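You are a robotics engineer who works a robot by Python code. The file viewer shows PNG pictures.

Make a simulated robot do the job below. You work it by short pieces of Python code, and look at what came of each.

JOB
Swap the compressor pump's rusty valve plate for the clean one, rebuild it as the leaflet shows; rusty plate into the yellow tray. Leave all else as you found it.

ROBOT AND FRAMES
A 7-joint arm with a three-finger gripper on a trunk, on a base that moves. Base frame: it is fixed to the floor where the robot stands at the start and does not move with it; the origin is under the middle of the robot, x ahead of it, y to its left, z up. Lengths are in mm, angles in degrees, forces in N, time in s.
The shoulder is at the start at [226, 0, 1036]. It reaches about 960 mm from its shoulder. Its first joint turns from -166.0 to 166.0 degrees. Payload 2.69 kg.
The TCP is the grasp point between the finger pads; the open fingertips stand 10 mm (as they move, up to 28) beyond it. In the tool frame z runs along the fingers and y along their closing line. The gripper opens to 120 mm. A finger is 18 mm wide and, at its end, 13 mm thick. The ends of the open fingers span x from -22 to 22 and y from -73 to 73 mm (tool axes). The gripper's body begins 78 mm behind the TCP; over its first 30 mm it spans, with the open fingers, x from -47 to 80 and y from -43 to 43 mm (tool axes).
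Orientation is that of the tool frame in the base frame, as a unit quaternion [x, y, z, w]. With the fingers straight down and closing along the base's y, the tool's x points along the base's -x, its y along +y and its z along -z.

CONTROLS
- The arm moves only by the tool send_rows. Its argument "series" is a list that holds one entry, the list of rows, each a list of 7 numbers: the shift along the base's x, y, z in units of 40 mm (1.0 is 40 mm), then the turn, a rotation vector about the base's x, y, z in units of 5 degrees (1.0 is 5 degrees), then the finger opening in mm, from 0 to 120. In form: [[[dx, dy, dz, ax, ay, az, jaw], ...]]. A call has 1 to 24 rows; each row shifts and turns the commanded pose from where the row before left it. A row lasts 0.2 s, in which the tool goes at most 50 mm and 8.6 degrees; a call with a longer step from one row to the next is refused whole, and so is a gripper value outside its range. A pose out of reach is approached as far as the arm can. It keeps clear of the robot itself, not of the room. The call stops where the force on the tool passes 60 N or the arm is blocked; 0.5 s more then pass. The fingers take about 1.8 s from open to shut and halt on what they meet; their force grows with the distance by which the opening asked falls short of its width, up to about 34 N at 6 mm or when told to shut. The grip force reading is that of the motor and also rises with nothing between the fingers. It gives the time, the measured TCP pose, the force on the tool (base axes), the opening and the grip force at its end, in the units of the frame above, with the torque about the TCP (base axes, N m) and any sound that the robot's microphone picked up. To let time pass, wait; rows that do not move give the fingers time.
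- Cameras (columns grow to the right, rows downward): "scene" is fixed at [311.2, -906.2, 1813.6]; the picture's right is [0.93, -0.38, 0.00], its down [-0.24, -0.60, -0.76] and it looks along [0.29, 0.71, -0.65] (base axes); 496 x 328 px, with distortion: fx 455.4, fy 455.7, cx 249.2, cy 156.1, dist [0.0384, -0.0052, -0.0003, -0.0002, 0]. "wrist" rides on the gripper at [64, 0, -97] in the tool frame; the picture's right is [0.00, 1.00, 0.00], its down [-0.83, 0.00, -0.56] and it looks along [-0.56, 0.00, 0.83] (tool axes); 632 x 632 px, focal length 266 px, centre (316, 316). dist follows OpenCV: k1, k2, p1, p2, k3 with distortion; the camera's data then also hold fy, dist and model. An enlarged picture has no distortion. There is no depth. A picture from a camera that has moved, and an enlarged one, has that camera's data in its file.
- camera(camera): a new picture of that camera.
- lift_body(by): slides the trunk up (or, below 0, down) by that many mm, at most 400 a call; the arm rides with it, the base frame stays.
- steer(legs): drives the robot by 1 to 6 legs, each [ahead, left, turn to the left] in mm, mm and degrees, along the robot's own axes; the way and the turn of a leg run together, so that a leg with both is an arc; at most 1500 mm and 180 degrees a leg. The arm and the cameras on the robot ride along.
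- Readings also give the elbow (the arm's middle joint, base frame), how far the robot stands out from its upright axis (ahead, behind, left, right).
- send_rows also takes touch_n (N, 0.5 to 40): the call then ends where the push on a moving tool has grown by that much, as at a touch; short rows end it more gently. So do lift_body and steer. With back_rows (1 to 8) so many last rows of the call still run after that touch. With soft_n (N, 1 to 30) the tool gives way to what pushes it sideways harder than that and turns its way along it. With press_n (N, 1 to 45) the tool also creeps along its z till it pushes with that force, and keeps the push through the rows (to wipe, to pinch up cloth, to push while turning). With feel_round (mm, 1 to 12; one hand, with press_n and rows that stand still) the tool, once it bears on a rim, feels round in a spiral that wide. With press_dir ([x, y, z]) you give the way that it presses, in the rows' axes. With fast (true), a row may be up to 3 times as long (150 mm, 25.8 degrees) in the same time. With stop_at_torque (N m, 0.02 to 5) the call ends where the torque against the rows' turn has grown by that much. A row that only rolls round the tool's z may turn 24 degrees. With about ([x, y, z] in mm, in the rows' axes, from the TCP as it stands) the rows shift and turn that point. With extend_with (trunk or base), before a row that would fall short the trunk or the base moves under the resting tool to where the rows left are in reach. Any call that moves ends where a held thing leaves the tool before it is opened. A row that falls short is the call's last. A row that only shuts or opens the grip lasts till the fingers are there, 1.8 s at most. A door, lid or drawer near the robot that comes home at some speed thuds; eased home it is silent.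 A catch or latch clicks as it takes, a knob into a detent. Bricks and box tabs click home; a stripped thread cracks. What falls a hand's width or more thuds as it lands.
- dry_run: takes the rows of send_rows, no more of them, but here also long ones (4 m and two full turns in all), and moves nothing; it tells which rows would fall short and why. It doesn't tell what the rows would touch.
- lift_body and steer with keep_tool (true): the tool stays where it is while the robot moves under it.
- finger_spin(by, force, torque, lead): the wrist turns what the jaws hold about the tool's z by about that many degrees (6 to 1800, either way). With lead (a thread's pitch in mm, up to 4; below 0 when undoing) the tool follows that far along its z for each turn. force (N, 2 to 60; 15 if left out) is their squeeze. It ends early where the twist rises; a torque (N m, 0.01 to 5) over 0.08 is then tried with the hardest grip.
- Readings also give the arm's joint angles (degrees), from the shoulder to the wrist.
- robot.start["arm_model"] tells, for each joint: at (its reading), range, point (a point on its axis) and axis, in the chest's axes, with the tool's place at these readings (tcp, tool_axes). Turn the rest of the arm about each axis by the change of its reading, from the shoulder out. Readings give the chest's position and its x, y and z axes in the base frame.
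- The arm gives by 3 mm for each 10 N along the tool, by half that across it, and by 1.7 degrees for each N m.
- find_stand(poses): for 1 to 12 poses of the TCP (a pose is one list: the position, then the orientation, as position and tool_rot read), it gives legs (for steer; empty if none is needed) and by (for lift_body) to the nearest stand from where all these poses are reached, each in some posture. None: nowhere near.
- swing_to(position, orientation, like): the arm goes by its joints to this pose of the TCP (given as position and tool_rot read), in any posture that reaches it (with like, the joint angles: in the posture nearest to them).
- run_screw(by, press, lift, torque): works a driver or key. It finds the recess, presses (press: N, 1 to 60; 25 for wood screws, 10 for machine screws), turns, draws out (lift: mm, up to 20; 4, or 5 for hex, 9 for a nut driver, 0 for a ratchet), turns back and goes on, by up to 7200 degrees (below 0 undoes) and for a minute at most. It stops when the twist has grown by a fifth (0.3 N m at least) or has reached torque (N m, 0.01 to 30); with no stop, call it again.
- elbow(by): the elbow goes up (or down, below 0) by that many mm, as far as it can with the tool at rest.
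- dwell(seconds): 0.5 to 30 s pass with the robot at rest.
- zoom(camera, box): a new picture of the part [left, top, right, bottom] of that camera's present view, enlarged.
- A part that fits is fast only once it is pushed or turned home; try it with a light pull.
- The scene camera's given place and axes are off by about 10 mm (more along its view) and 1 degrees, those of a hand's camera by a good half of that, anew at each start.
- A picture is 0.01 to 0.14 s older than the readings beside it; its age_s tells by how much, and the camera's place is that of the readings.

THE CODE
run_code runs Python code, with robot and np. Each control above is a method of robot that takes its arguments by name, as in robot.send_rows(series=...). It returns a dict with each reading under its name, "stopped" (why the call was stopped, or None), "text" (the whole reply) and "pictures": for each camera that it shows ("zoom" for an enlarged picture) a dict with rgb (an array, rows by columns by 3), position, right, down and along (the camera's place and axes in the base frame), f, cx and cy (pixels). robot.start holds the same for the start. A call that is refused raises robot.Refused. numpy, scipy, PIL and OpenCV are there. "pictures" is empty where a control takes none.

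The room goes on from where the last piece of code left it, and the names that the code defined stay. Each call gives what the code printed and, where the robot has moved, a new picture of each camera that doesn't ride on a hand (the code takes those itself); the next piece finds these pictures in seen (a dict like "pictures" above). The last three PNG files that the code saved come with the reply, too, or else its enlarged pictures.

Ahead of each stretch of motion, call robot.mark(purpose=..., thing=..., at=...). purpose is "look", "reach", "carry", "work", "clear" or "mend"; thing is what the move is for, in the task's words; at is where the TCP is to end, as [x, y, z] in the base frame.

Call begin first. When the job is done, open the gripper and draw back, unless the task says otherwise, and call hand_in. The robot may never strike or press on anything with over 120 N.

Request:
begin()

```text
The code runs in /workdir/runs/start0.
time_s: 0.0
position: [433.1, -378.0, 1062.1]
tool_rot: [0.001, 1.0, 0.0, 0.0]
wrist_force: [0.4, -0.1, 0.4]
torque: [-0.01, 0.0, 0.01]
grip_width: 120.3
grip_force: 0.0
joint angles: [113.8, 102.8, -60.0, 103.0, 111.0, -115.2, -2.6]
elbow: [113.9, -330.2, 1133.3]
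trunk travel left (down, up): [-613.0, 0.0]
robot x, y, heading: [-0.8, -0.6, 0.1]
stands out: [480.0, 306.0, 306.0, 459.0]
chest position: [125.6, -0.5, 1035.4]
chest axes: [[1.0, 0.0, 0.0], [0.0, 1.0, 0.0], [0.0, 0.0, 1.0]]
at 0 s; pictures: scene
```

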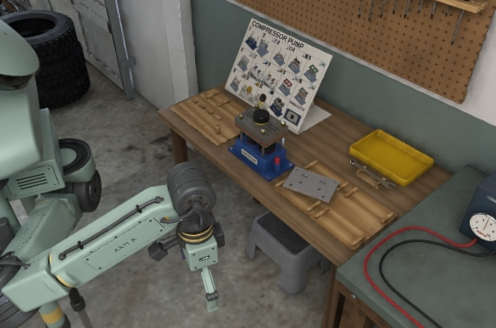

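```python
from PIL import Image
import cv2, json
def save(p,name,scale=1):
    im=Image.fromarray(np.asarray(p['rgb']).astype(np.uint8))
    if scale!=1: im=im.resize((int(im.width*scale),int(im.height*scale)),Image.LANCZOS)
    im.save(name)
r=robot.zoom(camera='scene',box=[220,10,340,140]); z1=r['pictures']['zoom']; save(z1,'a.png')
print(z1['rgb'].shape,{k:v for k,v in z1.items() if k!='rgb'})
r=robot.zoom(camera='scene',box=[215,90,315,190]); z2=r['pictures']['zoom']; save(z2,'b.png')
r=robot.zoom(camera='scene',box=[270,115,440,255]); z3=r['pictures']['zoom']; save(z3,'c.png')
print({k:v for k,v in robot.start.items() if k not in('pictures',)})
```

```text
(324, 496, 3) {'position': array([ 311.2, -906.2, 1813.6]), 'right': array([ 0.9267, -0.3757,  0.    ]), 'down': array([-0.2433, -0.6001, -0.762 ]), 'along': array([ 0.2863,  0.7062, -0.6475]), 'f': 1142.3, 'cx': 170.7, 'cy': 364.5, 'age_s': 0.081}
{'stopped': None, 'text': 'time_s: 0.0\nposition: [433.1, -378.0, 1062.1]\ntool_rot: [0.001, 1.0, 0.0, 0.0]\nwrist_force: [0.4, -0.1, 0.4]\ntorque: [-0.01, 0.0, 0.01]\ngrip_width: 120.3\ngrip_force: 0.0\njoint angles: [113.8, 102.8, -60.0, 103.0, 111.0, -115.2, -2.6]\nelbow: [113.9, -330.2, 1133.3]\ntrunk travel left (down, up): [-613.0, 0.0]\nrobot x, y, heading: [-0.8, -0.6, 0.1]\nstands out: [480.0, 306.0, 306.0, 459.0]\nchest position: [125.6, -0.5, 1035.4]\nchest axes: [[1.0, 0.0, 0.0], [0.0, 1.0, 0.0], [0.0, 0.0, 1.0]]', 'time_s': 0.0, 'position': [433.1, -378.0, 1062.1], 'tool_rot': [0.001, 1.0, 0.0, 0.0], 'wrist_force': [0.4, -0.1, 0.4], 'torque': [-0.01, 0.0, 0.01], 'grip_width': 120.3, 'grip_force': 0.0, 'joint angles': [113.8, 102.8, -60.0, 103.0, 111.0, -115.2, -2.6], 'elbow': [113.9, -330.2, 1133.3], 'trunk travel left (down, up)': [-613.0, 0.0], 'robot x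, y, heading': [-0.8, -0.6, 0.1], 'stands out': [480.0, 306.0, 306.0, 459.0], 'chest position': [125.6, -0.5, 1035.4], 'chest axes': [[1.0, 0.0, 0.0], [0.0, 1.0, 0.0], [0.0, 0.0, 1.0]], 'arm_model': {'at': [113.76, 102.75, -60.02, 102.96, 110.99, -115.16, -2.63], 'range': [[-164.0, 164.0], [-66.0, 124.0], [-147.0, 147.0], [2.0, 147.0], [-164.0, 164.0], [-115.0, 115.0], [-172.0, 172.0]], 'point': [[100.0, 0.0, 100.0], [100.0, 0.0, 0.0], [57.6, -96.4, 23.8], [-11.9, -330.1, 96.7], [85.3, -367.6, 157.1], [306.6, -377.7, 261.2], [306.7, -377.8, 191.2]], 'axis': [[0.0, 0.0, -1.0], [-0.9152, 0.4029, 0.0], [-0.393, -0.8927, 0.2208], [-0.3802, 0.3763, 0.8449], [0.9041, -0.0416, 0.4254], [-0.0461, -0.9989, 0.0002], [0.0002, -0.0002, -1.0]], 'slides': [False, False, False, False, False, False, False], 'tcp': [306.7, -377.8, 25.9], 'tool_axes': [[-1.0, 0.0002, -0.0002], [0.0002, 1.0, -0.0002], [0.0002, -0.0002, -1.0]]}}
at 0 s; pictures: a.png, b.png, c.png
```

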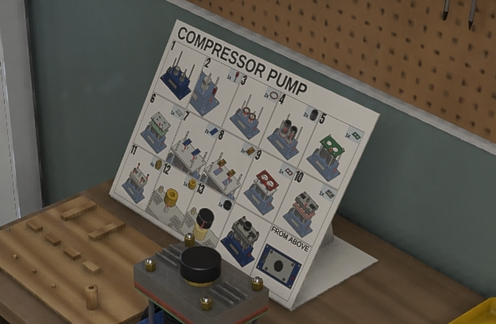

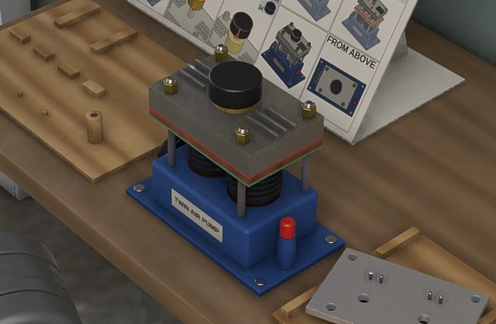

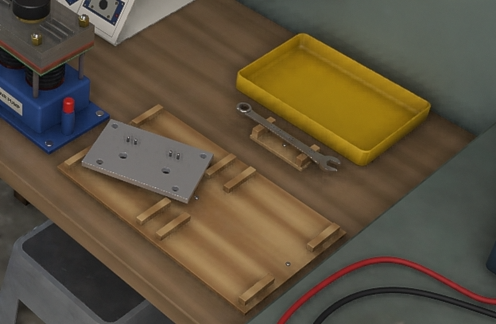

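```python
def zoom(cam,box,name,scale=2):
    r=robot.zoom(camera=cam,box=box); p=r['pictures']['zoom']; save(p,name,scale); return p
za=zoom('scene',[235,25,300,75],'a.png')
zb=zoom('scene',[220,55,290,110],'b.png')
zc=zoom('scene',[270,40,340,105],'c.png')
```

```text
at 0 s; pictures: a.png, b.png, c.png
```

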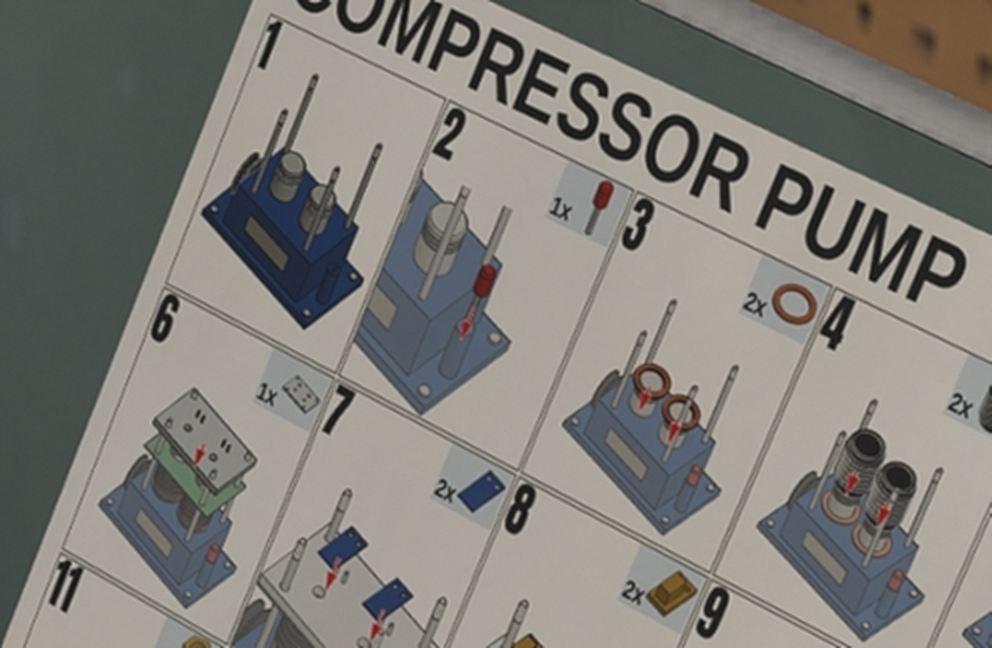

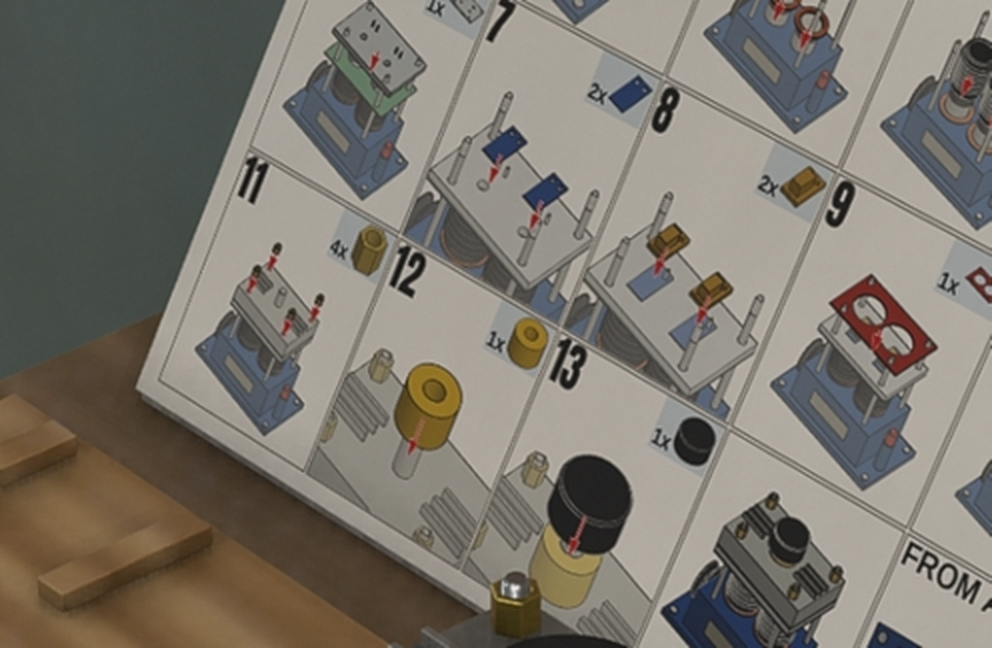

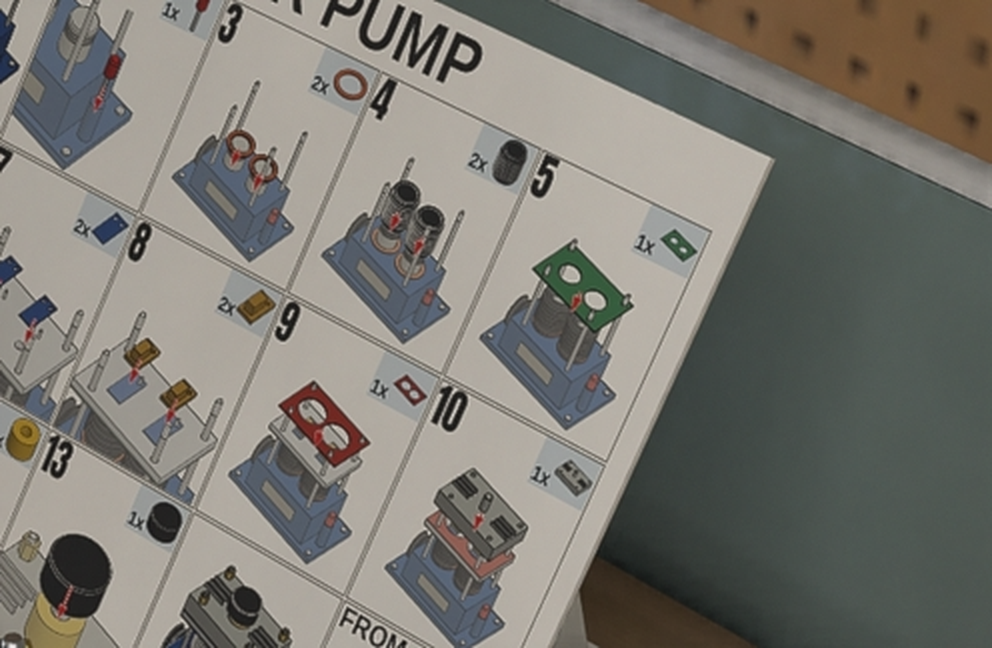

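```python
za=zoom('scene',[222,105,305,185],'a.png')
zb=zoom('scene',[160,85,245,145],'b.png')
zc=zoom('scene',[272,155,355,225],'c.png')
```

```text
at 0 s; pictures: a.png, b.png, c.png
```

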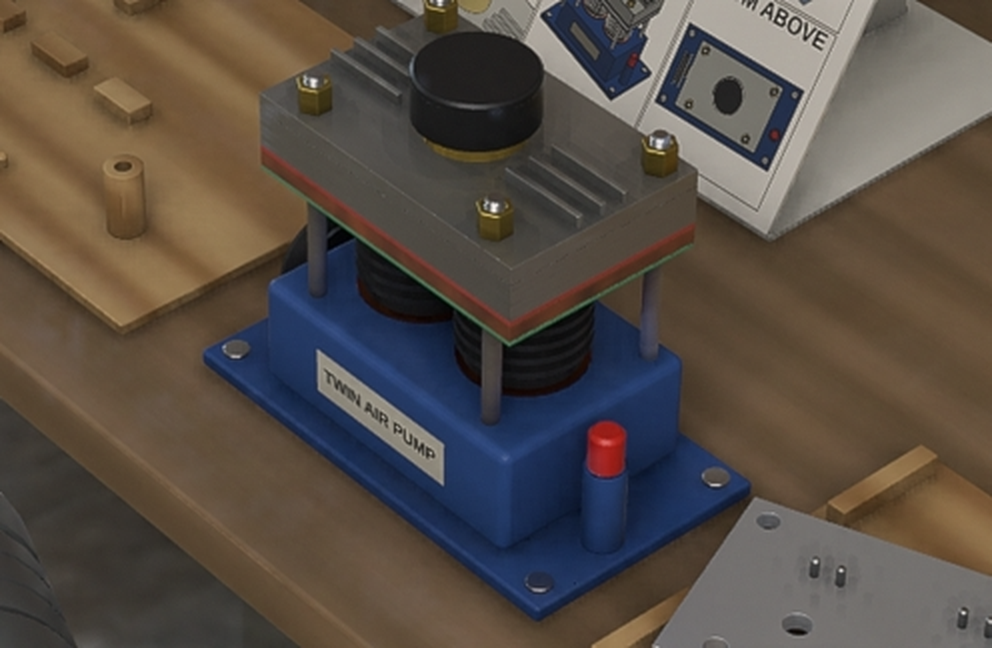

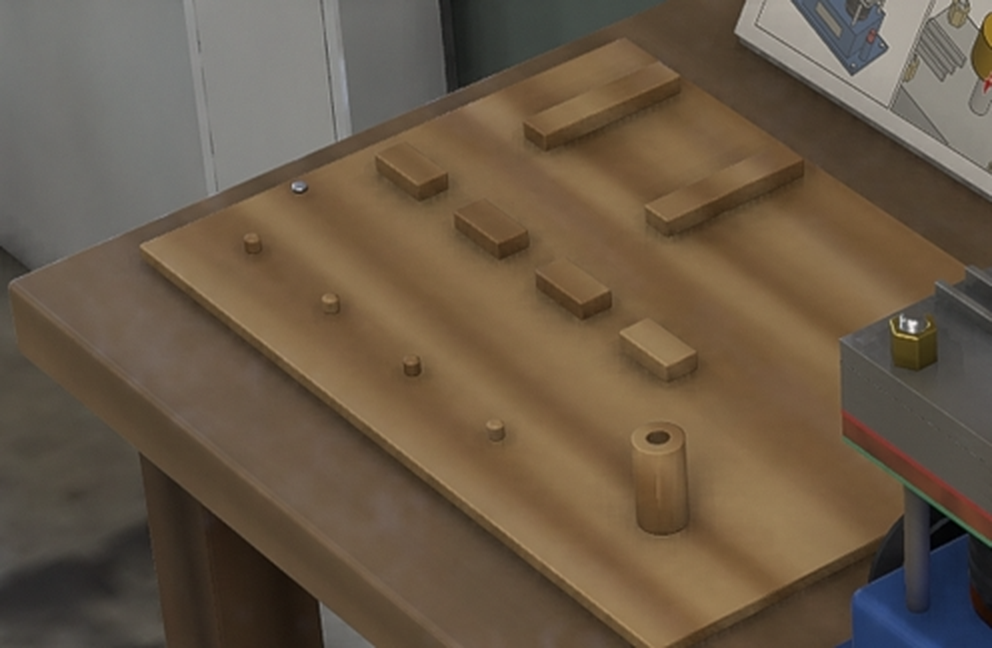

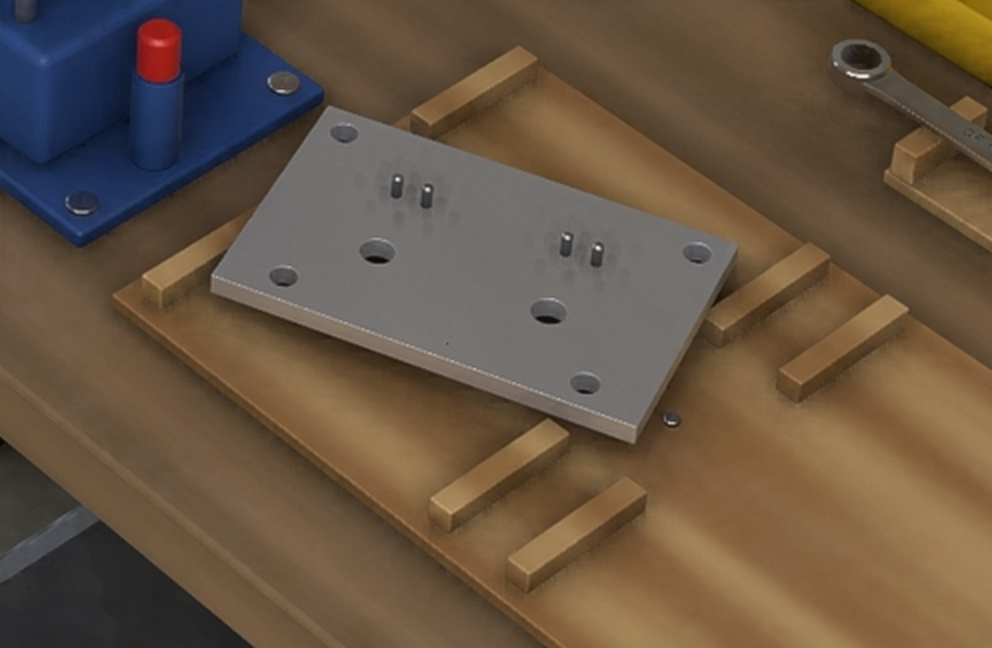

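```python
zd=zoom('scene',[335,145,418,200],'a.png')
ze=zoom('scene',[315,185,400,255],'b.png')
zf=zoom('scene',[262,85,312,135],'c.png')
```

```text
at 0 s; pictures: a.png, b.png, c.png
```

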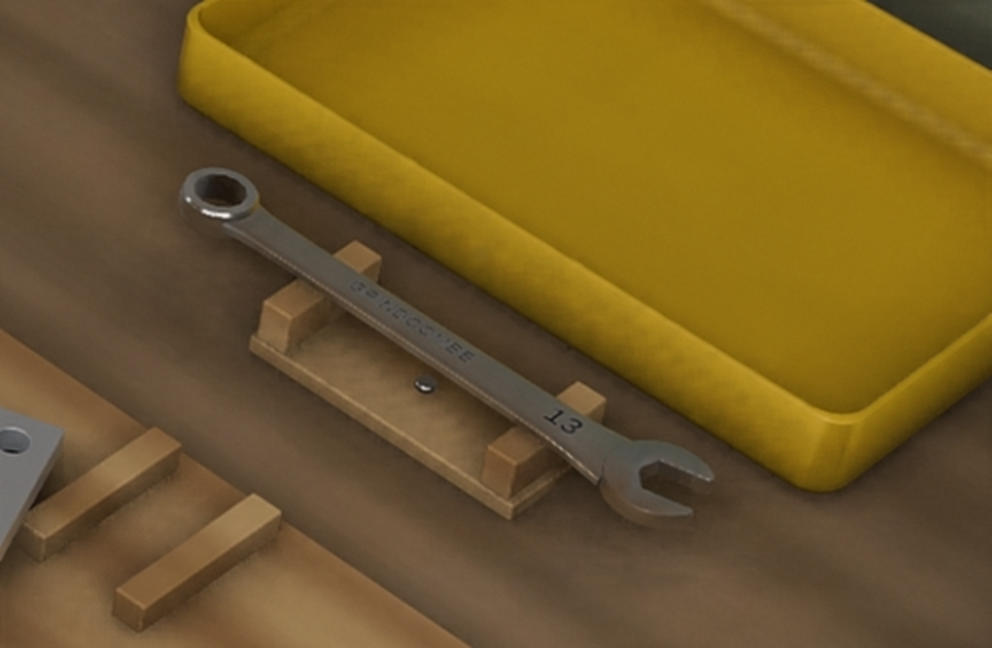

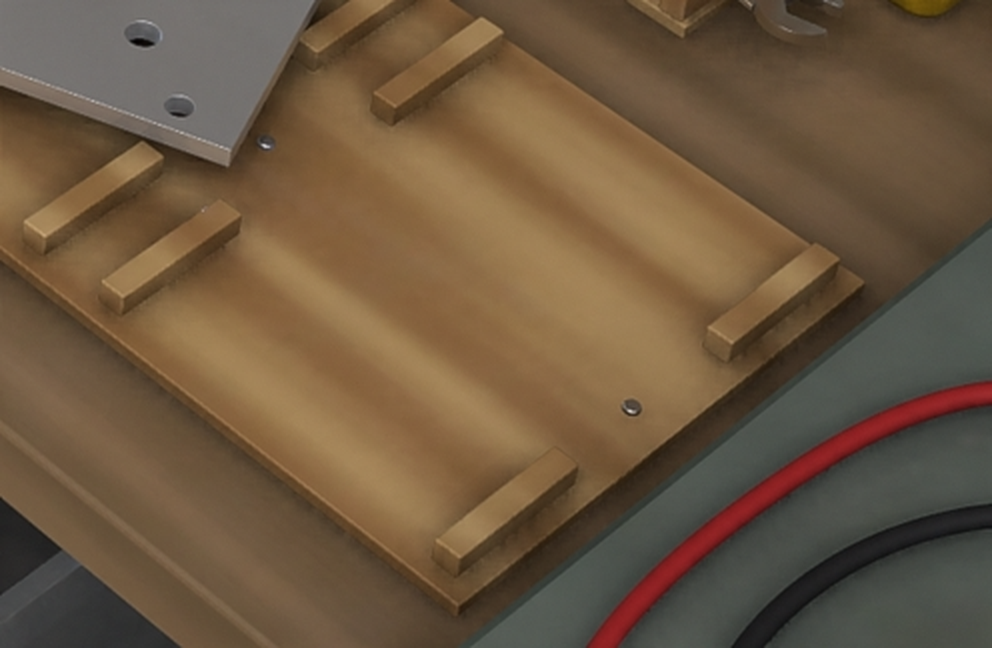

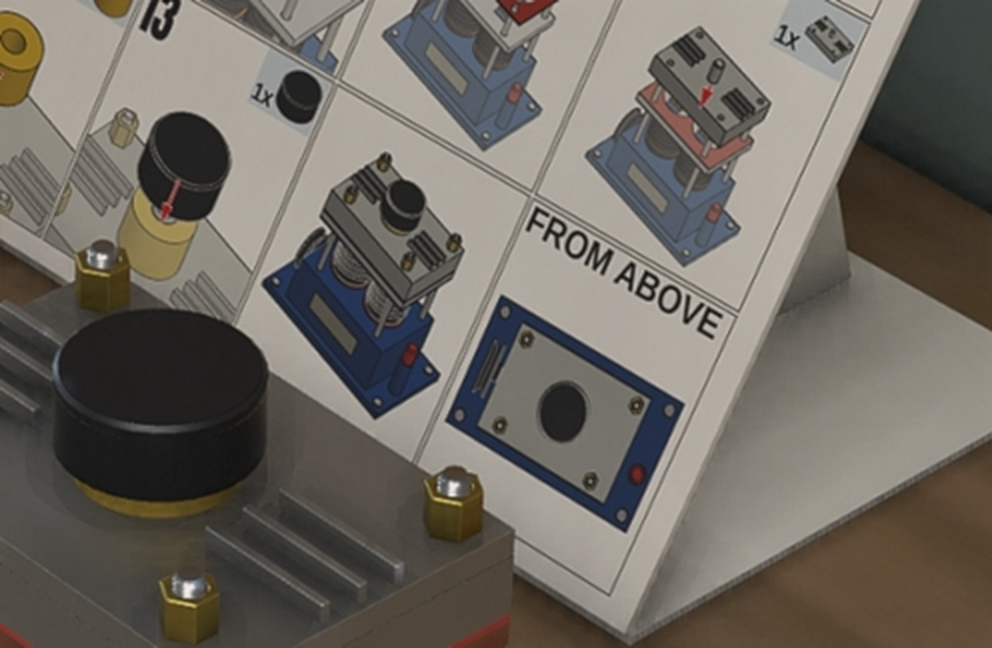

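```python
r=robot.camera(camera='wrist'); w0=r['pictures']['wrist']; save(w0,'a.png',1.5)
print({k:v for k,v in w0.items() if k!='rgb'})
r=robot.camera(camera='scene'); s0=r['pictures']['scene']; save(s0,'b.png',2.5)
print({k:v for k,v in s0.items() if k!='rgb'})
zoom('scene',[215,90,315,190],'c.png',1) and None
```

```text
{'position': array([ 367.8, -379.2, 1160.1]), 'right': array([-3.4e-03,  1.0e+00, -4.0e-04]), 'down': array([0.8312, 0.003 , 0.5559]), 'along': array([ 0.5559,  0.0014, -0.8312]), 'f': 265.6, 'cx': 316.0, 'cy': 316.0, 'age_s': 0.101}
{'position': array([ 311.2, -906.2, 1813.6]), 'right': array([ 0.9267, -0.3757,  0.    ]), 'down': array([-0.2433, -0.6001, -0.762 ]), 'along': array([ 0.2863,  0.7062, -0.6475]), 'f': 455.4, 'cx': 249.2, 'cy': 156.1, 'fy': 455.7, 'dist': array([ 0.0384, -0.0052, -0.0003, -0.0002,  0.    ]), 'model': 'radial', 'age_s': 0.081}
at 0 s; pictures: a.png, b.png, c.png
```

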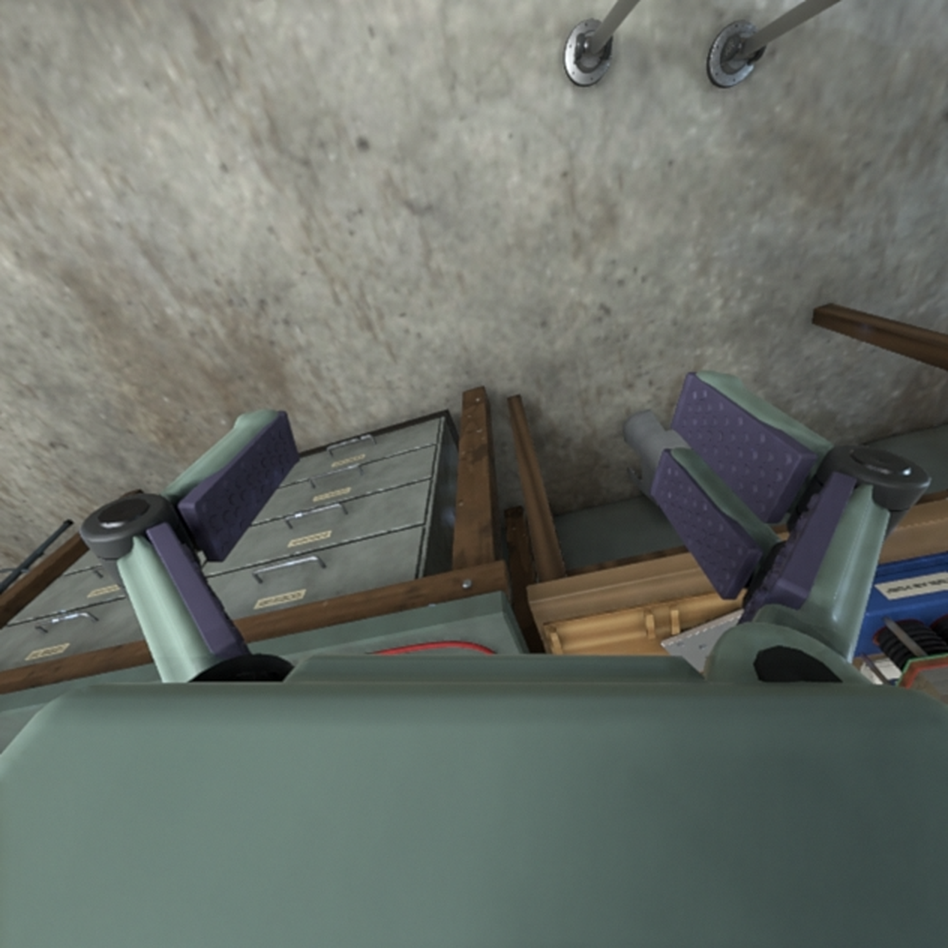

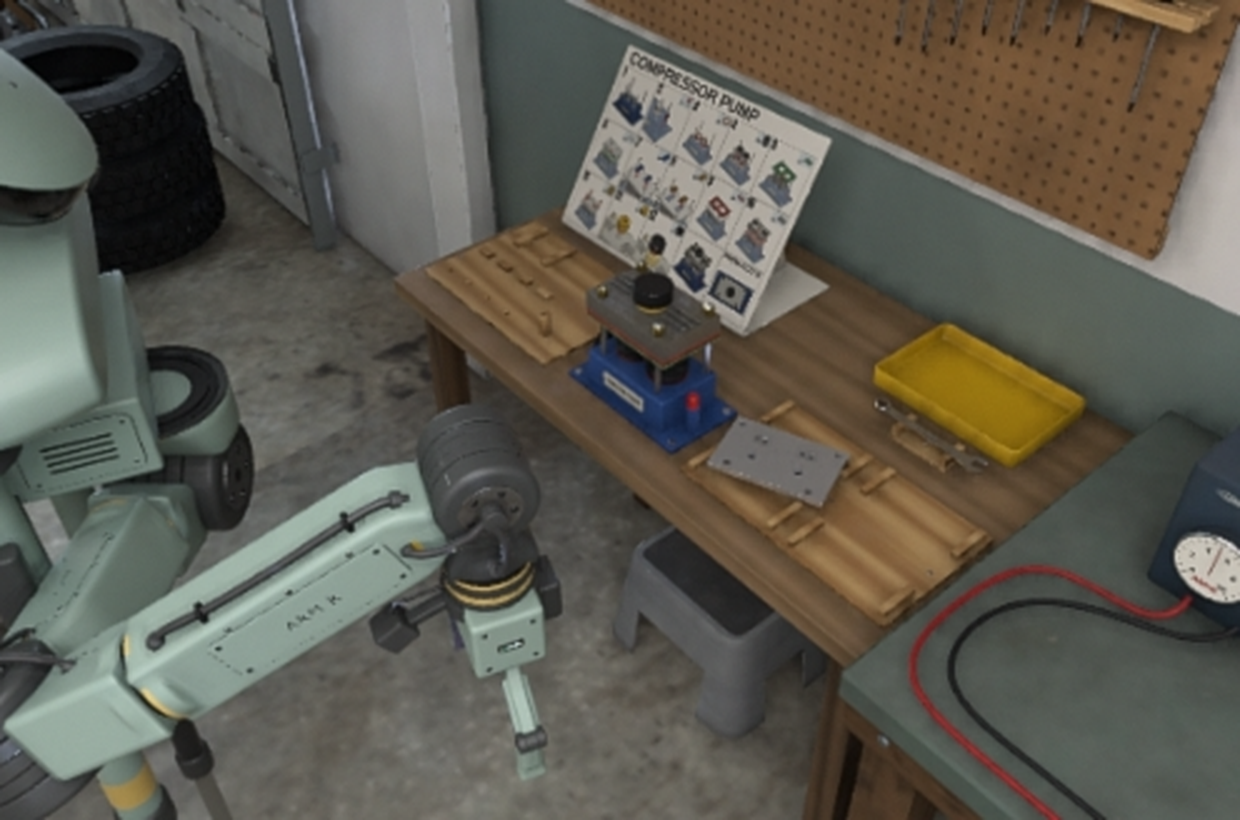

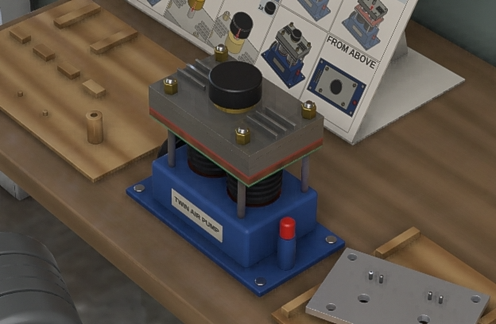

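```python
wa=zoom('wrist',[340,360,500,470],'a.png',1.5)
wb=zoom('wrist',[540,340,632,470],'b.png',1.5)
print(wa['rgb'].shape,{k:v for k,v in wa.items() if k!='rgb'})
SZ={}
SZ['pump']=zoom('scene',[222,105,305,185],'s_pump.png')
SZ['left']=zoom('scene',[160,85,245,145],'s_left.png')
SZ['plate']=zoom('scene',[272,155,355,225],'s_plate.png')
SZ['span']=zoom('scene',[335,145,418,200],'s_span.png')
SZ['right']=zoom('scene',[315,185,400,255],'s_right.png')
save(wa,'a.png',1.5); save(wb,'b.png',1.5); save(SZ['right'],'c.png',2)
```

```text
(632, 632, 3) {'position': array([ 367.8, -379.2, 1160.1]), 'right': array([-3.4e-03,  1.0e+00, -4.0e-04]), 'down': array([0.8312, 0.003 , 0.5559]), 'along': array([ 0.5559,  0.0014, -0.8312]), 'f': 1049.0, 'cx': -94.8, 'cy': -75.1, 'age_s': 0.101}
at 0 s; pictures: a.png, b.png, c.png
```

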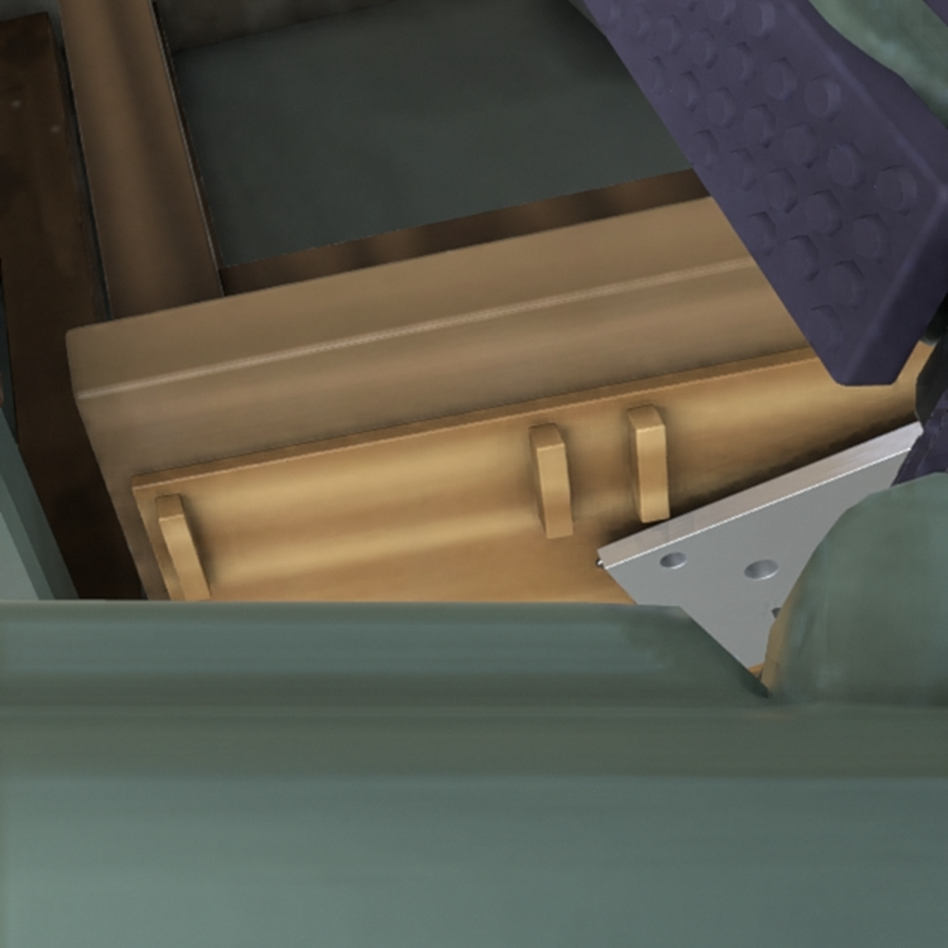

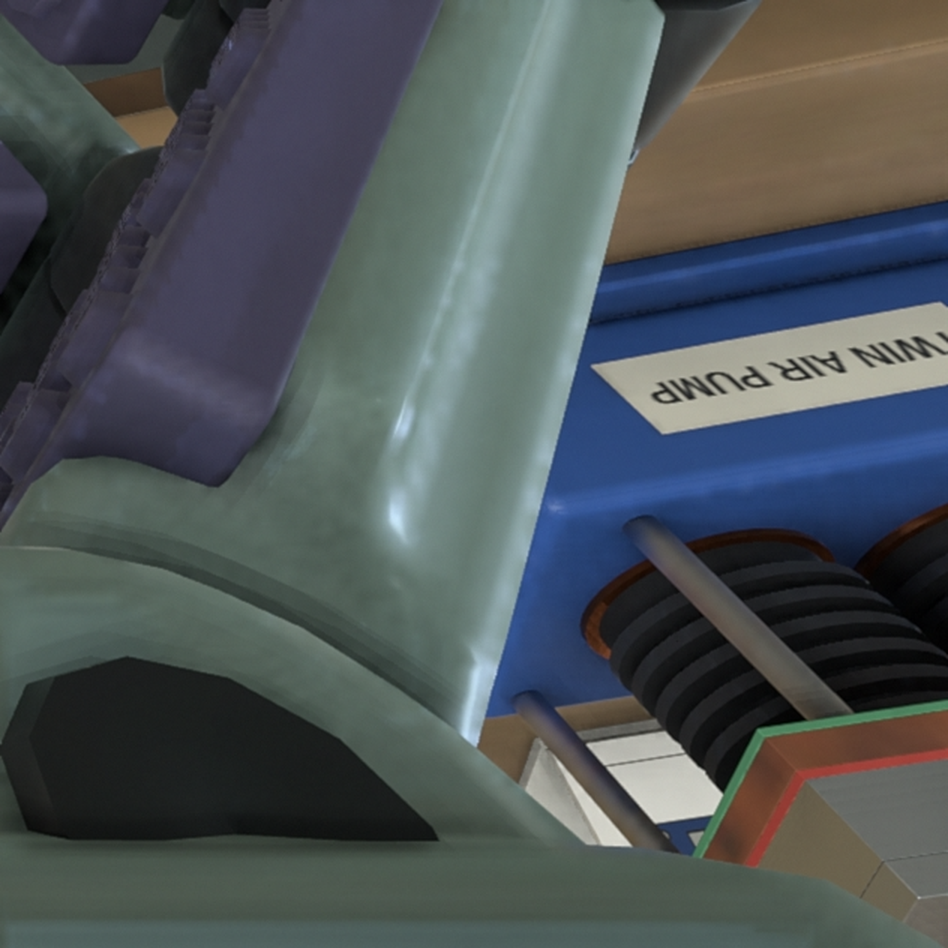

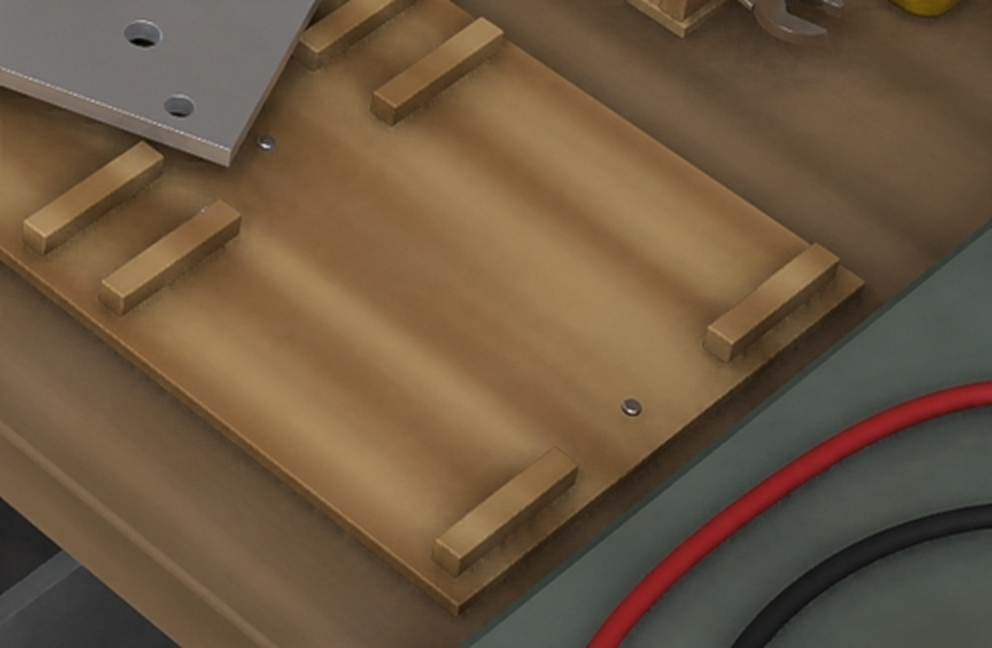

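```python
from scipy.spatial.transform import Rotation as Rot
from scipy.optimize import least_squares
np.set_printoptions(precision=1,suppress=True,linewidth=150)
def ray(p,u,v,s=1):
    u=u/s; v=v/s
    x=(u-p['cx'])/p['f']; y=(v-p['cy'])/p.get('fy',p['f'])
    if 'dist' in p:
        q=cv2.undistortPoints(np.array([[[x,y]]],float),np.eye(3),np.array(p['dist'],float))[0,0]; x,y=q
    d=np.array(p['along'])+x*np.array(p['right'])+y*np.array(p['down'])
    return np.array(p['position'],float),d/np.linalg.norm(d)
def tri(*rs):
    A=np.zeros((3,3));b=np.zeros(3)
    for o,d in rs:
        M=np.eye(3)-np.outer(d,d);A+=M;b+=M@o
    x=np.linalg.solve(A,b)
    return x,[round(float(np.linalg.norm(np.cross(x-o,d))),2) for o,d in rs]
def onz(r,z):
    o,d=r; return o+d*(z-o[2])/d[2]
def proj(p,X,s=1):
    q=np.asarray(X,float)-p['position']; z=q@p['along']
    return np.stack([(q@p['right']/z*p['f']+p['cx'])*s,(q@p['down']/z*p.get('fy',p['f'])+p['cy'])*s],-1)
print('board corner',tri(ray(SZ['right'],457,603,2),ray(wa,134,488,1.5)))
print('plate corner',tri(ray(SZ['right'],229,151,2),ray(wa,605,566,1.5)))
print('plate hole',tri(ray(SZ['right'],178,105,2),ray(wa,673,560,1.5)))
print('plate port',tri(ray(SZ['right'],142,34,2),ray(wa,761,569,1.5)))
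print('bar',tri(ray(SZ['right'],110,290,2),ray(wa,549,445,1.5)))
print('label br',tri(ray(SZ['pump'],444,486,2),ray(wb,592,366,1.5)))
print('label tr',tri(ray(SZ['pump'],444,444,2),ray(wb,664,434,1.5)))
print('green corner',tri(ray(SZ['pump'],510,345,2),ray(wb,758,730,1.5)))
print('head corner',tri(ray(SZ['pump'],510,268,2),ray(wb,918,898,1.5)))
```

```text
board corner (array([ 877.4, -276.3,  797.2]), [1.6, 1.6])
plate corner (array([ 894.5, -104.3,  818.1]), [0.94, 0.94])
plate hole (array([888.2, -81.7, 820. ]), [0.59, 0.59])
plate port (array([893. , -48.3, 820.4]), [0.56, 0.56])
bar (array([ 833.3, -137.9,  811.4]), [1.22, 1.22])
label br (array([754.7, 118.5, 826.7]), [0.37, 0.37])
label tr (array([755.3, 119.8, 847.4]), [0.78, 0.78])
green corner (array([770. ,  90.4, 915.9]), [1.26, 1.26])
head corner (array([769.8,  90.8, 952.6]), [1.91, 1.91])
at 0 s; pictures: none, as the robot has not moved
```

```python
def S(k,u,v,z): return onz(ray(SZ[k],u,v,2),z)
print('head corners')
hc=[S('pump',u,v,951) for u,v in [(260,95),(510,268),(696,171)]]
for h in hc: print(h)
print(np.linalg.norm(hc[0]-hc[1]),np.linalg.norm(hc[2]-hc[1]),np.degrees(np.arctan2(*(hc[2]-hc[1])[[1,0]])),np.degrees(np.arctan2(*(hc[0]-hc[1])[[1,0]])))
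print('stud tops')
for u,v in [(313,79),(494,201),(659,138),(440,-2)]: print(S('pump',u,v,970))
print('cap',S('pump',477,71,985), S('pump',410,71,985),S('pump',544,71,985))
print('pegs')
for u,v in [(252,238),(330,298),(411,360),(495,425)]: print(S('left',u,v,803))
print('blocks')
for u,v in [(411,164),(491,221),(573,282),(658,344)]: print(S('left',u,v,805))
print('post',S('left',658,436,835),S('left',662,520,797))
print('bars',[S('left',u,v,805) for u,v in [(535,130),(668,68),(655,211),(792,152)]])
print('left board',[S('left',u,v,797) for u,v in [(141,246),(624,38),(665,648)]])
print('table corner',S('left',10,284,791))
print('plate',[S('plate',u,v,819) for u,v in [(329,106),(211,276),(636,428),(740,244)]])
print('plate holes',[S('plate',u,v,819) for u,v in [(344,132),(283,275),(585,383),(697,252)]])
print('ports',[S('plate',u,v,819) for u,v in [(376,250),(548,310)]])
print('pins',[S('plate',u,v,819) for u,v in [(397,196),(427,206),(566,254),(597,265)]])
print('right bars',[S('right',u,v,811) for u,v in [(110,290),(231,207),(380,98),(494,24),(443,547),(567,455),(716,332),(828,250)]])
print('spanner',[S('span',u,v,815) for u,v in [(219,187),(680,485)]])
print('tray',[onz(ray(s0,u,v,2.5),820) for u,v in [(875,368),(945,324),(1086,400),(1013,450)]])
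print('leaflet',[onz(ray(s0,u,v,2.5),792) for u,v in [(562,222),(745,335),(828,287)]])
print('table',[onz(ray(s0,u,v,2.5),791) for u,v in [(396,279),(843,660),(1130,435)]])
print('stool',[onz(ray(s0,u,v,2.5),0) for u,v in [(625,645),(730,735)]])
```

```text
head corners
[722.3 235.9 951. ]
[770.2  95.1 951. ]
[862.1 124.1 951. ]
148.70663209598942 96.40612484548318 17.487442923906602 108.80386742021591
stud tops
[736.4 213.1 970. ]
[770.9 113.  970. ]
[846.1 126.1 970. ]
[804.9 246.7 970. ]
cap [789.9 174.2 985. ] [765.8 184.  985. ] [814.  164.4 985. ]
pegs
[618. 573. 803.]
[633.7 525.9 803. ]
[649.4 478.6 803. ]
[665.1 430.9 803. ]
blocks
[684.8 594.9 805. ]
[700.9 548.  805. ]
[716.3 500.  805. ]
[732.  452.5 805. ]
post [702.3 362.3 835. ] [703.2 365.9 797. ]
bars [array([734.3, 599.5, 805. ]), array([794.3, 621.4, 805. ]), array([758.2, 531.8, 805. ]), array([817.9, 549.6, 805. ])]
left board [array([581.1, 592. , 797. ]), array([789.4, 660.2, 797. ]), array([681.5, 300.3, 797. ])]
table corner [532.6 594.9 791. ]
plate [array([872. ,  72.9, 819. ]), array([796.3,  10.2, 819. ]), array([ 894.1, -106.2,  819. ]), array([970.3, -43.4, 819. ])]
plate holes [array([870.8,  58.5, 819. ]), array([819.1,   1.5, 819. ]), array([888.8, -81.9, 819. ]), array([954.7, -41.3, 819. ])]
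ports [array([853.9,   0.6, 819. ]), array([894.1, -47.1, 819. ])]
pins [array([872.9,  22. , 819. ]), array([880.1,  13.6, 819. ]), array([912.9, -25.4, 819. ]), array([920. , -34.1, 819. ])]
right bars [array([ 833.1, -139.1,  811. ]), array([ 886.5, -122. ,  811. ]), array([957. , -97.3, 811. ]), array([1011.1,  -81.4,  811. ]), array([ 876.1, -267.1,  811. ]), array([ 929.9, -250.9,  811. ]), array([1000.7, -226.1,  811. ]), array([1054.1, -210.2,  811. ])]
spanner [array([1064.2,   30.2,  815. ]), array([1112.9, -120. ,  815. ])]
tray [array([1089.9,   90.9,  820. ]), array([1236.2,  139.6,  820. ]), array([1312.2,  -71.9,  820. ]), array([1163.7, -115.9,  820. ])]
leaflet [array([831.6, 649.5, 792. ]), array([976. , 256.7, 792. ]), array([1149.8,  317.4,  792. ])]
table [array([535.3, 591.2, 791. ]), array([ 814.7, -297.9,  791. ]), array([1347.9, -126.1,  791. ])]
stool [array([829.4, 361.7,   0. ]), array([930.8, 106.8,   0. ])]
at 0 s; pictures: none, as the robot has not moved
```

```python
AM=robot.start['arm_model']
q0=np.array(AM['at']); P_=np.array(AM['point']); A_=np.array(AM['axis']); rng=np.array(AM['range'])
def fk(q):
    R=np.eye(3); t=np.zeros(3); pts=[]
    for i in range(7):
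        pts.append(R@P_[i]+t)
        Ri=Rot.from_rotvec(A_[i]/np.linalg.norm(A_[i])*np.radians(q[i]-q0[i])).as_matrix()
        ti=P_[i]-Ri@P_[i]
        t=R@ti+t; R=R@Ri
    return R@np.array(AM['tcp'])+t, R@np.array(AM['tool_axes']).T, pts
TH=18.2
e1=np.array([np.cos(np.radians(TH)),np.sin(np.radians(TH)),0]); e2=np.array([-e1[1],e1[0],0]); ez=np.array([0,0,1.])
def B(a,b,z): return a*e1+b*e2+z*ez
def toB(X): X=np.asarray(X,float); return np.stack([X@e1,X@e2,X[...,2]],-1)
def Rdown(yaw): return Rot.from_euler('z',yaw,degrees=True)*Rot.from_quat([0,1,0,0])
def ik(p,R,qi):
    def f(q):
        pp,RR,_=fk(q)
        return np.r_[(pp-p),Rot.from_matrix(RR@R.T).as_rotvec()*300,(q-qi)*0.01]
    s=least_squares(f,np.clip(qi,rng[:,0]+1,rng[:,1]-1),bounds=(rng[:,0],rng[:,1]))
    return s.x,np.linalg.norm(s.fun[:6])
pts={'pump':(790,175,990),'pumphi':(790,175,1080),'peg':(618,573,830),'bars':(776,575,830),'rest':(942,-174,830),'tray':(1200,12,830),'trayhi':(1200,12,900),'span':(1088,-45,840),'nutf':(771,113,990)}
for k,v in pts.items(): print(k,toB(v))
print('green bench corner', [toB(onz(ray(s0,843,675,2.5),z)) for z in (800,850,900)])
print(tri(ray(s0,843,675,2.5),ray(w0,502,592,1.5)))
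for st in [(270,-120),(300,-130),(320,-130),(300,-180)]:
    print(st)
    ch=np.array([st[0]+126,st[1],1035.4])
    for k,v in pts.items():
        p=toB(v)-ch
        q,e=ik(p,Rdown(0).as_matrix(),q0)
        print('  ',k,q,round(e,1),fk(q)[2][3]+ch)
```

```text
pump [805.1 -80.5 990. ]
pumphi [ 805.1  -80.5 1080. ]
peg [766.1 351.3 830. ]
bars [916.8 303.9 830. ]
rest [ 840.5 -459.5  830. ]
tray [1143.7 -363.4  830. ]
trayhi [1143.7 -363.4  900. ]
span [1019.5 -382.6  840. ]
nutf [ 767.7 -133.5  990. ]
green bench corner [array([ 660.5, -553.9,  800. ]), array([ 628.5, -573.8,  850. ]), array([ 596.6, -593.7,  900. ])]
(array([ 786.9, -337.1,  818.1]), [6.64, 6.64])
(270, -120)
   pump [ 72.4 124.  -67.6 130.6 129.4 -82.8  62.6] 0.0 [ 615.  -387.4 1247.9]
   pumphi [ 71.2 124.  -57.1 120.4 135.6 -96.   62. ] 0.0 [ 616.7 -382.8 1252.6]
   peg [-13.5  89.3 -85.   93.7  89.7 -95.  107.1] 0.0 [ 837.9   -1.9 1034.3]
   bars [ -5.5  89.2 -84.6  79.7  88.2 -95.2  85.1] 0.0 [ 851.   -50.5 1033.8]
   rest [ 97.7  86.4 -82.9 107.1  88.6 -97.8   9.1] 0.0 [ 482.7 -481.  1017.4]
   tray [ 42.9  90.3 -84.2  44.8  86.1 -94.3   1.8] 0.0 [ 783.7 -339.2 1040.9]
   trayhi [ 41.1  96.  -82.7  41.   88.5 -99.3   0.1] 0.0 [ 788.3 -328.8 1077.8]
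   span [ 67.7  89.1 -83.   82.7  88.2 -96.8  14.8] 0.0 [ 664.8 -439.9 1034. ]
   nutf [ 88.4 123.6 -61.6 136.6 132.3 -82.5  54.1] 0.0 [ 535.2 -409.6 1248.5]
(300, -130)
   pump [ 73.9 124.  -63.5 134.9 131.6 -82.4  66.3] 0.0 [ 636.5 -399.6 1249.8]
   pumphi [ 72.8 124.  -53.  124.4 138.3 -95.5  65.8] 0.0 [ 637.8 -395.3 1254.4]
   peg [-16.1  89.4 -85.1  95.   89.8 -94.9 111.1] 0.0 [ 862.     3.9 1034.8]
   bars [ -6.5  89.2 -84.6  83.4  88.6 -95.2  89.7] 0.0 [ 879.8  -54.6 1033.5]
   rest [102.3  86.  -82.8 113.   89.1 -98.1  10.3] 0.0 [ 483.5 -488.6 1015. ]
   tray [ 50.1  89.6 -84.   59.2  86.5 -95.    8.8] 0.0 [ 783.8 -383.8 1036.4]
   trayhi [ 48.9  95.4 -81.8  56.4  90.  -99.8   7.9] 0.0 [ 787.5 -376.9 1074.2]
   span [ 72.2  88.7 -82.9  90.8  88.8 -97.1  18.4] 0.0 [ 669.4 -462.1 1031.4]
   nutf [ 91.8 124.  -56.5 140.9 135.6 -81.6  56.1] 0.0 [ 546.5 -418.3 1252.9]
(320, -130)
   pump [ 76.4 124.  -60.3 137.8 133.3 -82.   67.5] 0.0 [ 643.9 -403.3 1251.2]
   pumphi [ 75.2 124.  -49.9 127.  140.5 -95.2  66.9] 0.0 [ 645.  -399.3 1255.6]
   peg [-17.1  89.5 -85.2  97.   90.1 -94.8 114. ] 0.0 [ 879.8    9.2 1035.3]
   bars [ -6.2  89.1 -84.7  86.9  88.9 -95.2  93. ] 0.0 [ 900.1  -56.1 1033.3]
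   rest [105.5  85.8 -82.8 115.7  89.3 -98.3   9.8] 0.0 [ 483.5 -485.6 1013.6]
   tray [ 54.1  89.2 -83.8  66.   86.7 -95.3  11.6] 0.0 [ 785.4 -401.2 1034.1]
   trayhi [ 53.1  95.1 -81.4  63.5  90.8 -99.9  10.8] 0.0 [ 788.9 -395.4 1072.7]
   span [ 75.3  88.4 -82.8  95.1  89.1 -97.3  19.6] 0.0 [ 671.3 -469.3 1030.1]
   nutf [ 95.6 124.  -52.8 143.6 138.  -81.2  55.8] 0.0 [ 546.1 -417.9 1254.4]
(300, -180)
   pump [ 62.4 124.  -65.4 133.  130.5 -82.6  75.5] 0.0 [ 689.  -422.3 1248.9]
   pumphi [ 61.2 124.  -54.9 122.6 137.  -95.7  74.9] 0.0 [ 689.6 -417.7 1253.6]
   peg [-24.   89.4 -84.9  83.6  88.8 -95.  107.5] 0.0 [ 840.5   -1.4 1034.8]
   bars [-15.   89.4 -84.6  72.4  87.8 -95.   87.3] 0.0 [ 864.6  -52.9 1035.3]
   rest [101.1  85.9 -82.9 119.9  90.  -98.2  18.6] 0.0 [ 491.5 -539.4 1014.1]
   tray [ 48.9  89.3 -83.9  65.   86.8 -95.2  16. ] 0.0 [ 789.2 -428.1 1034.6]
   trayhi [ 47.8  95.2 -81.6  62.5  90.8 -99.8  15.1] 0.0 [ 792.2 -421.9 1073.3]
   span [ 69.9  88.6 -82.9  95.8  89.3 -97.2  25.8] 0.0 [ 682.5 -506.1 1030.8]
   nutf [ 79.3 124.  -57.3 140.3 135.1 -81.7  67.8] 0.0 [ 608.7 -457.2 1252.5]
at 0 s; pictures: none, as the robot has not moved
```

```python
print([onz(ray(w0,u,v,1.5),0) for u,v in [(588,50),(733,52)]])
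ST={'r':robot.start}
LOG=[]
def upd(r):
    ST['r']=r; return r
def pos(): return np.array(ST['r']['position'],float)
def rot(): return Rot.from_quat(ST['r']['tool_rot'])
def yaw_of(R=None):
    R=R or rot(); y=R.as_matrix()[:,1]; return np.degrees(np.arctan2(-y[0],y[1]))
def brief(r=None):
    r=r or ST['r']
    R=Rot.from_quat(r['tool_rot']); z=R.as_matrix()[:,2]
    print('t',r['time_s'],'pos',r['position'],'B',toB(r['position']),'yaw %.2f'%yaw_of(R),'tilt %.2f %.2f'%tuple(np.degrees(z[:2])),'F',r['wrist_force'],'T',r['torque'],'w',r['grip_width'],'gf',r['grip_force'],'stop',r['stopped'])
    known=('time_s','position','tool_rot','wrist_force','torque','grip_width','grip_force','joint angles','elbow','trunk travel','robot x','stands out','chest')
    ex=[l for l in r['text'].split('\n') if not l.startswith(known)]
    if ex: print('   ',ex)
PIC={}
def shot(name,show=None,scale=1.5):
    r=robot.camera(camera='wrist'); p=r['pictures']['wrist']; p['tcp']=pos(); p['R']=rot(); p['w']=ST['r']['grip_width']; PIC[name]=p
    if show: save(p,show,scale)
    return p
robot.mark(purpose='reach',thing='compressor pump',at=[723,-378,1062])
r=upd(robot.steer(legs=[[290,0,0]])); print(r['text'])
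p=shot('p1','a.png')
for p_,r_ in ((w0,robot.start),(p,r)):
    Ri=Rot.from_quat(r_['tool_rot']).inv()
    print(Ri.apply(p_['position']-np.array(r_['position'])),np.round(Ri.apply(p_['along'])*1000),np.round(Ri.apply(p_['right'])*1000))
```

```text
[array([  99. , -147.4,    0. ]), array([100.9, 150.4,   0. ])]
time_s: 2.3
position: [723.3, -378.0, 1061.3]
tool_rot: [0.001, 1.0, 0.0, 0.0]
wrist_force: [0.4, 0.0, 0.3]
torque: [0.0, -0.01, 0.02]
grip_width: 120.3
grip_force: 0.1
joint angles: [113.8, 102.8, -60.0, 103.0, 111.0, -115.2, -2.6]
elbow: [403.7, -328.1, 1132.2]
trunk travel left (down, up): [-613.0, 0.0]
robot x, y, heading: [293.9, 1.9, -0.1]
stands out: [480.0, 306.0, 306.0, 459.0]
chest position: [418.1, 0.6, 1035.7]
chest axes: [[1.0, 0.0, -0.0002], [0.0, 1.0, 0.0], [0.0002, 0.0, 1.0]]
[ 65.3  -1.3 -98. ] [-556.    3.  831.] [   5. 1000.    0.]
[ 63.8  -0.7 -97.6] [-556.    2.  831.] [   6. 1000.    1.]
at 2 s; pictures: scene, a.png
```

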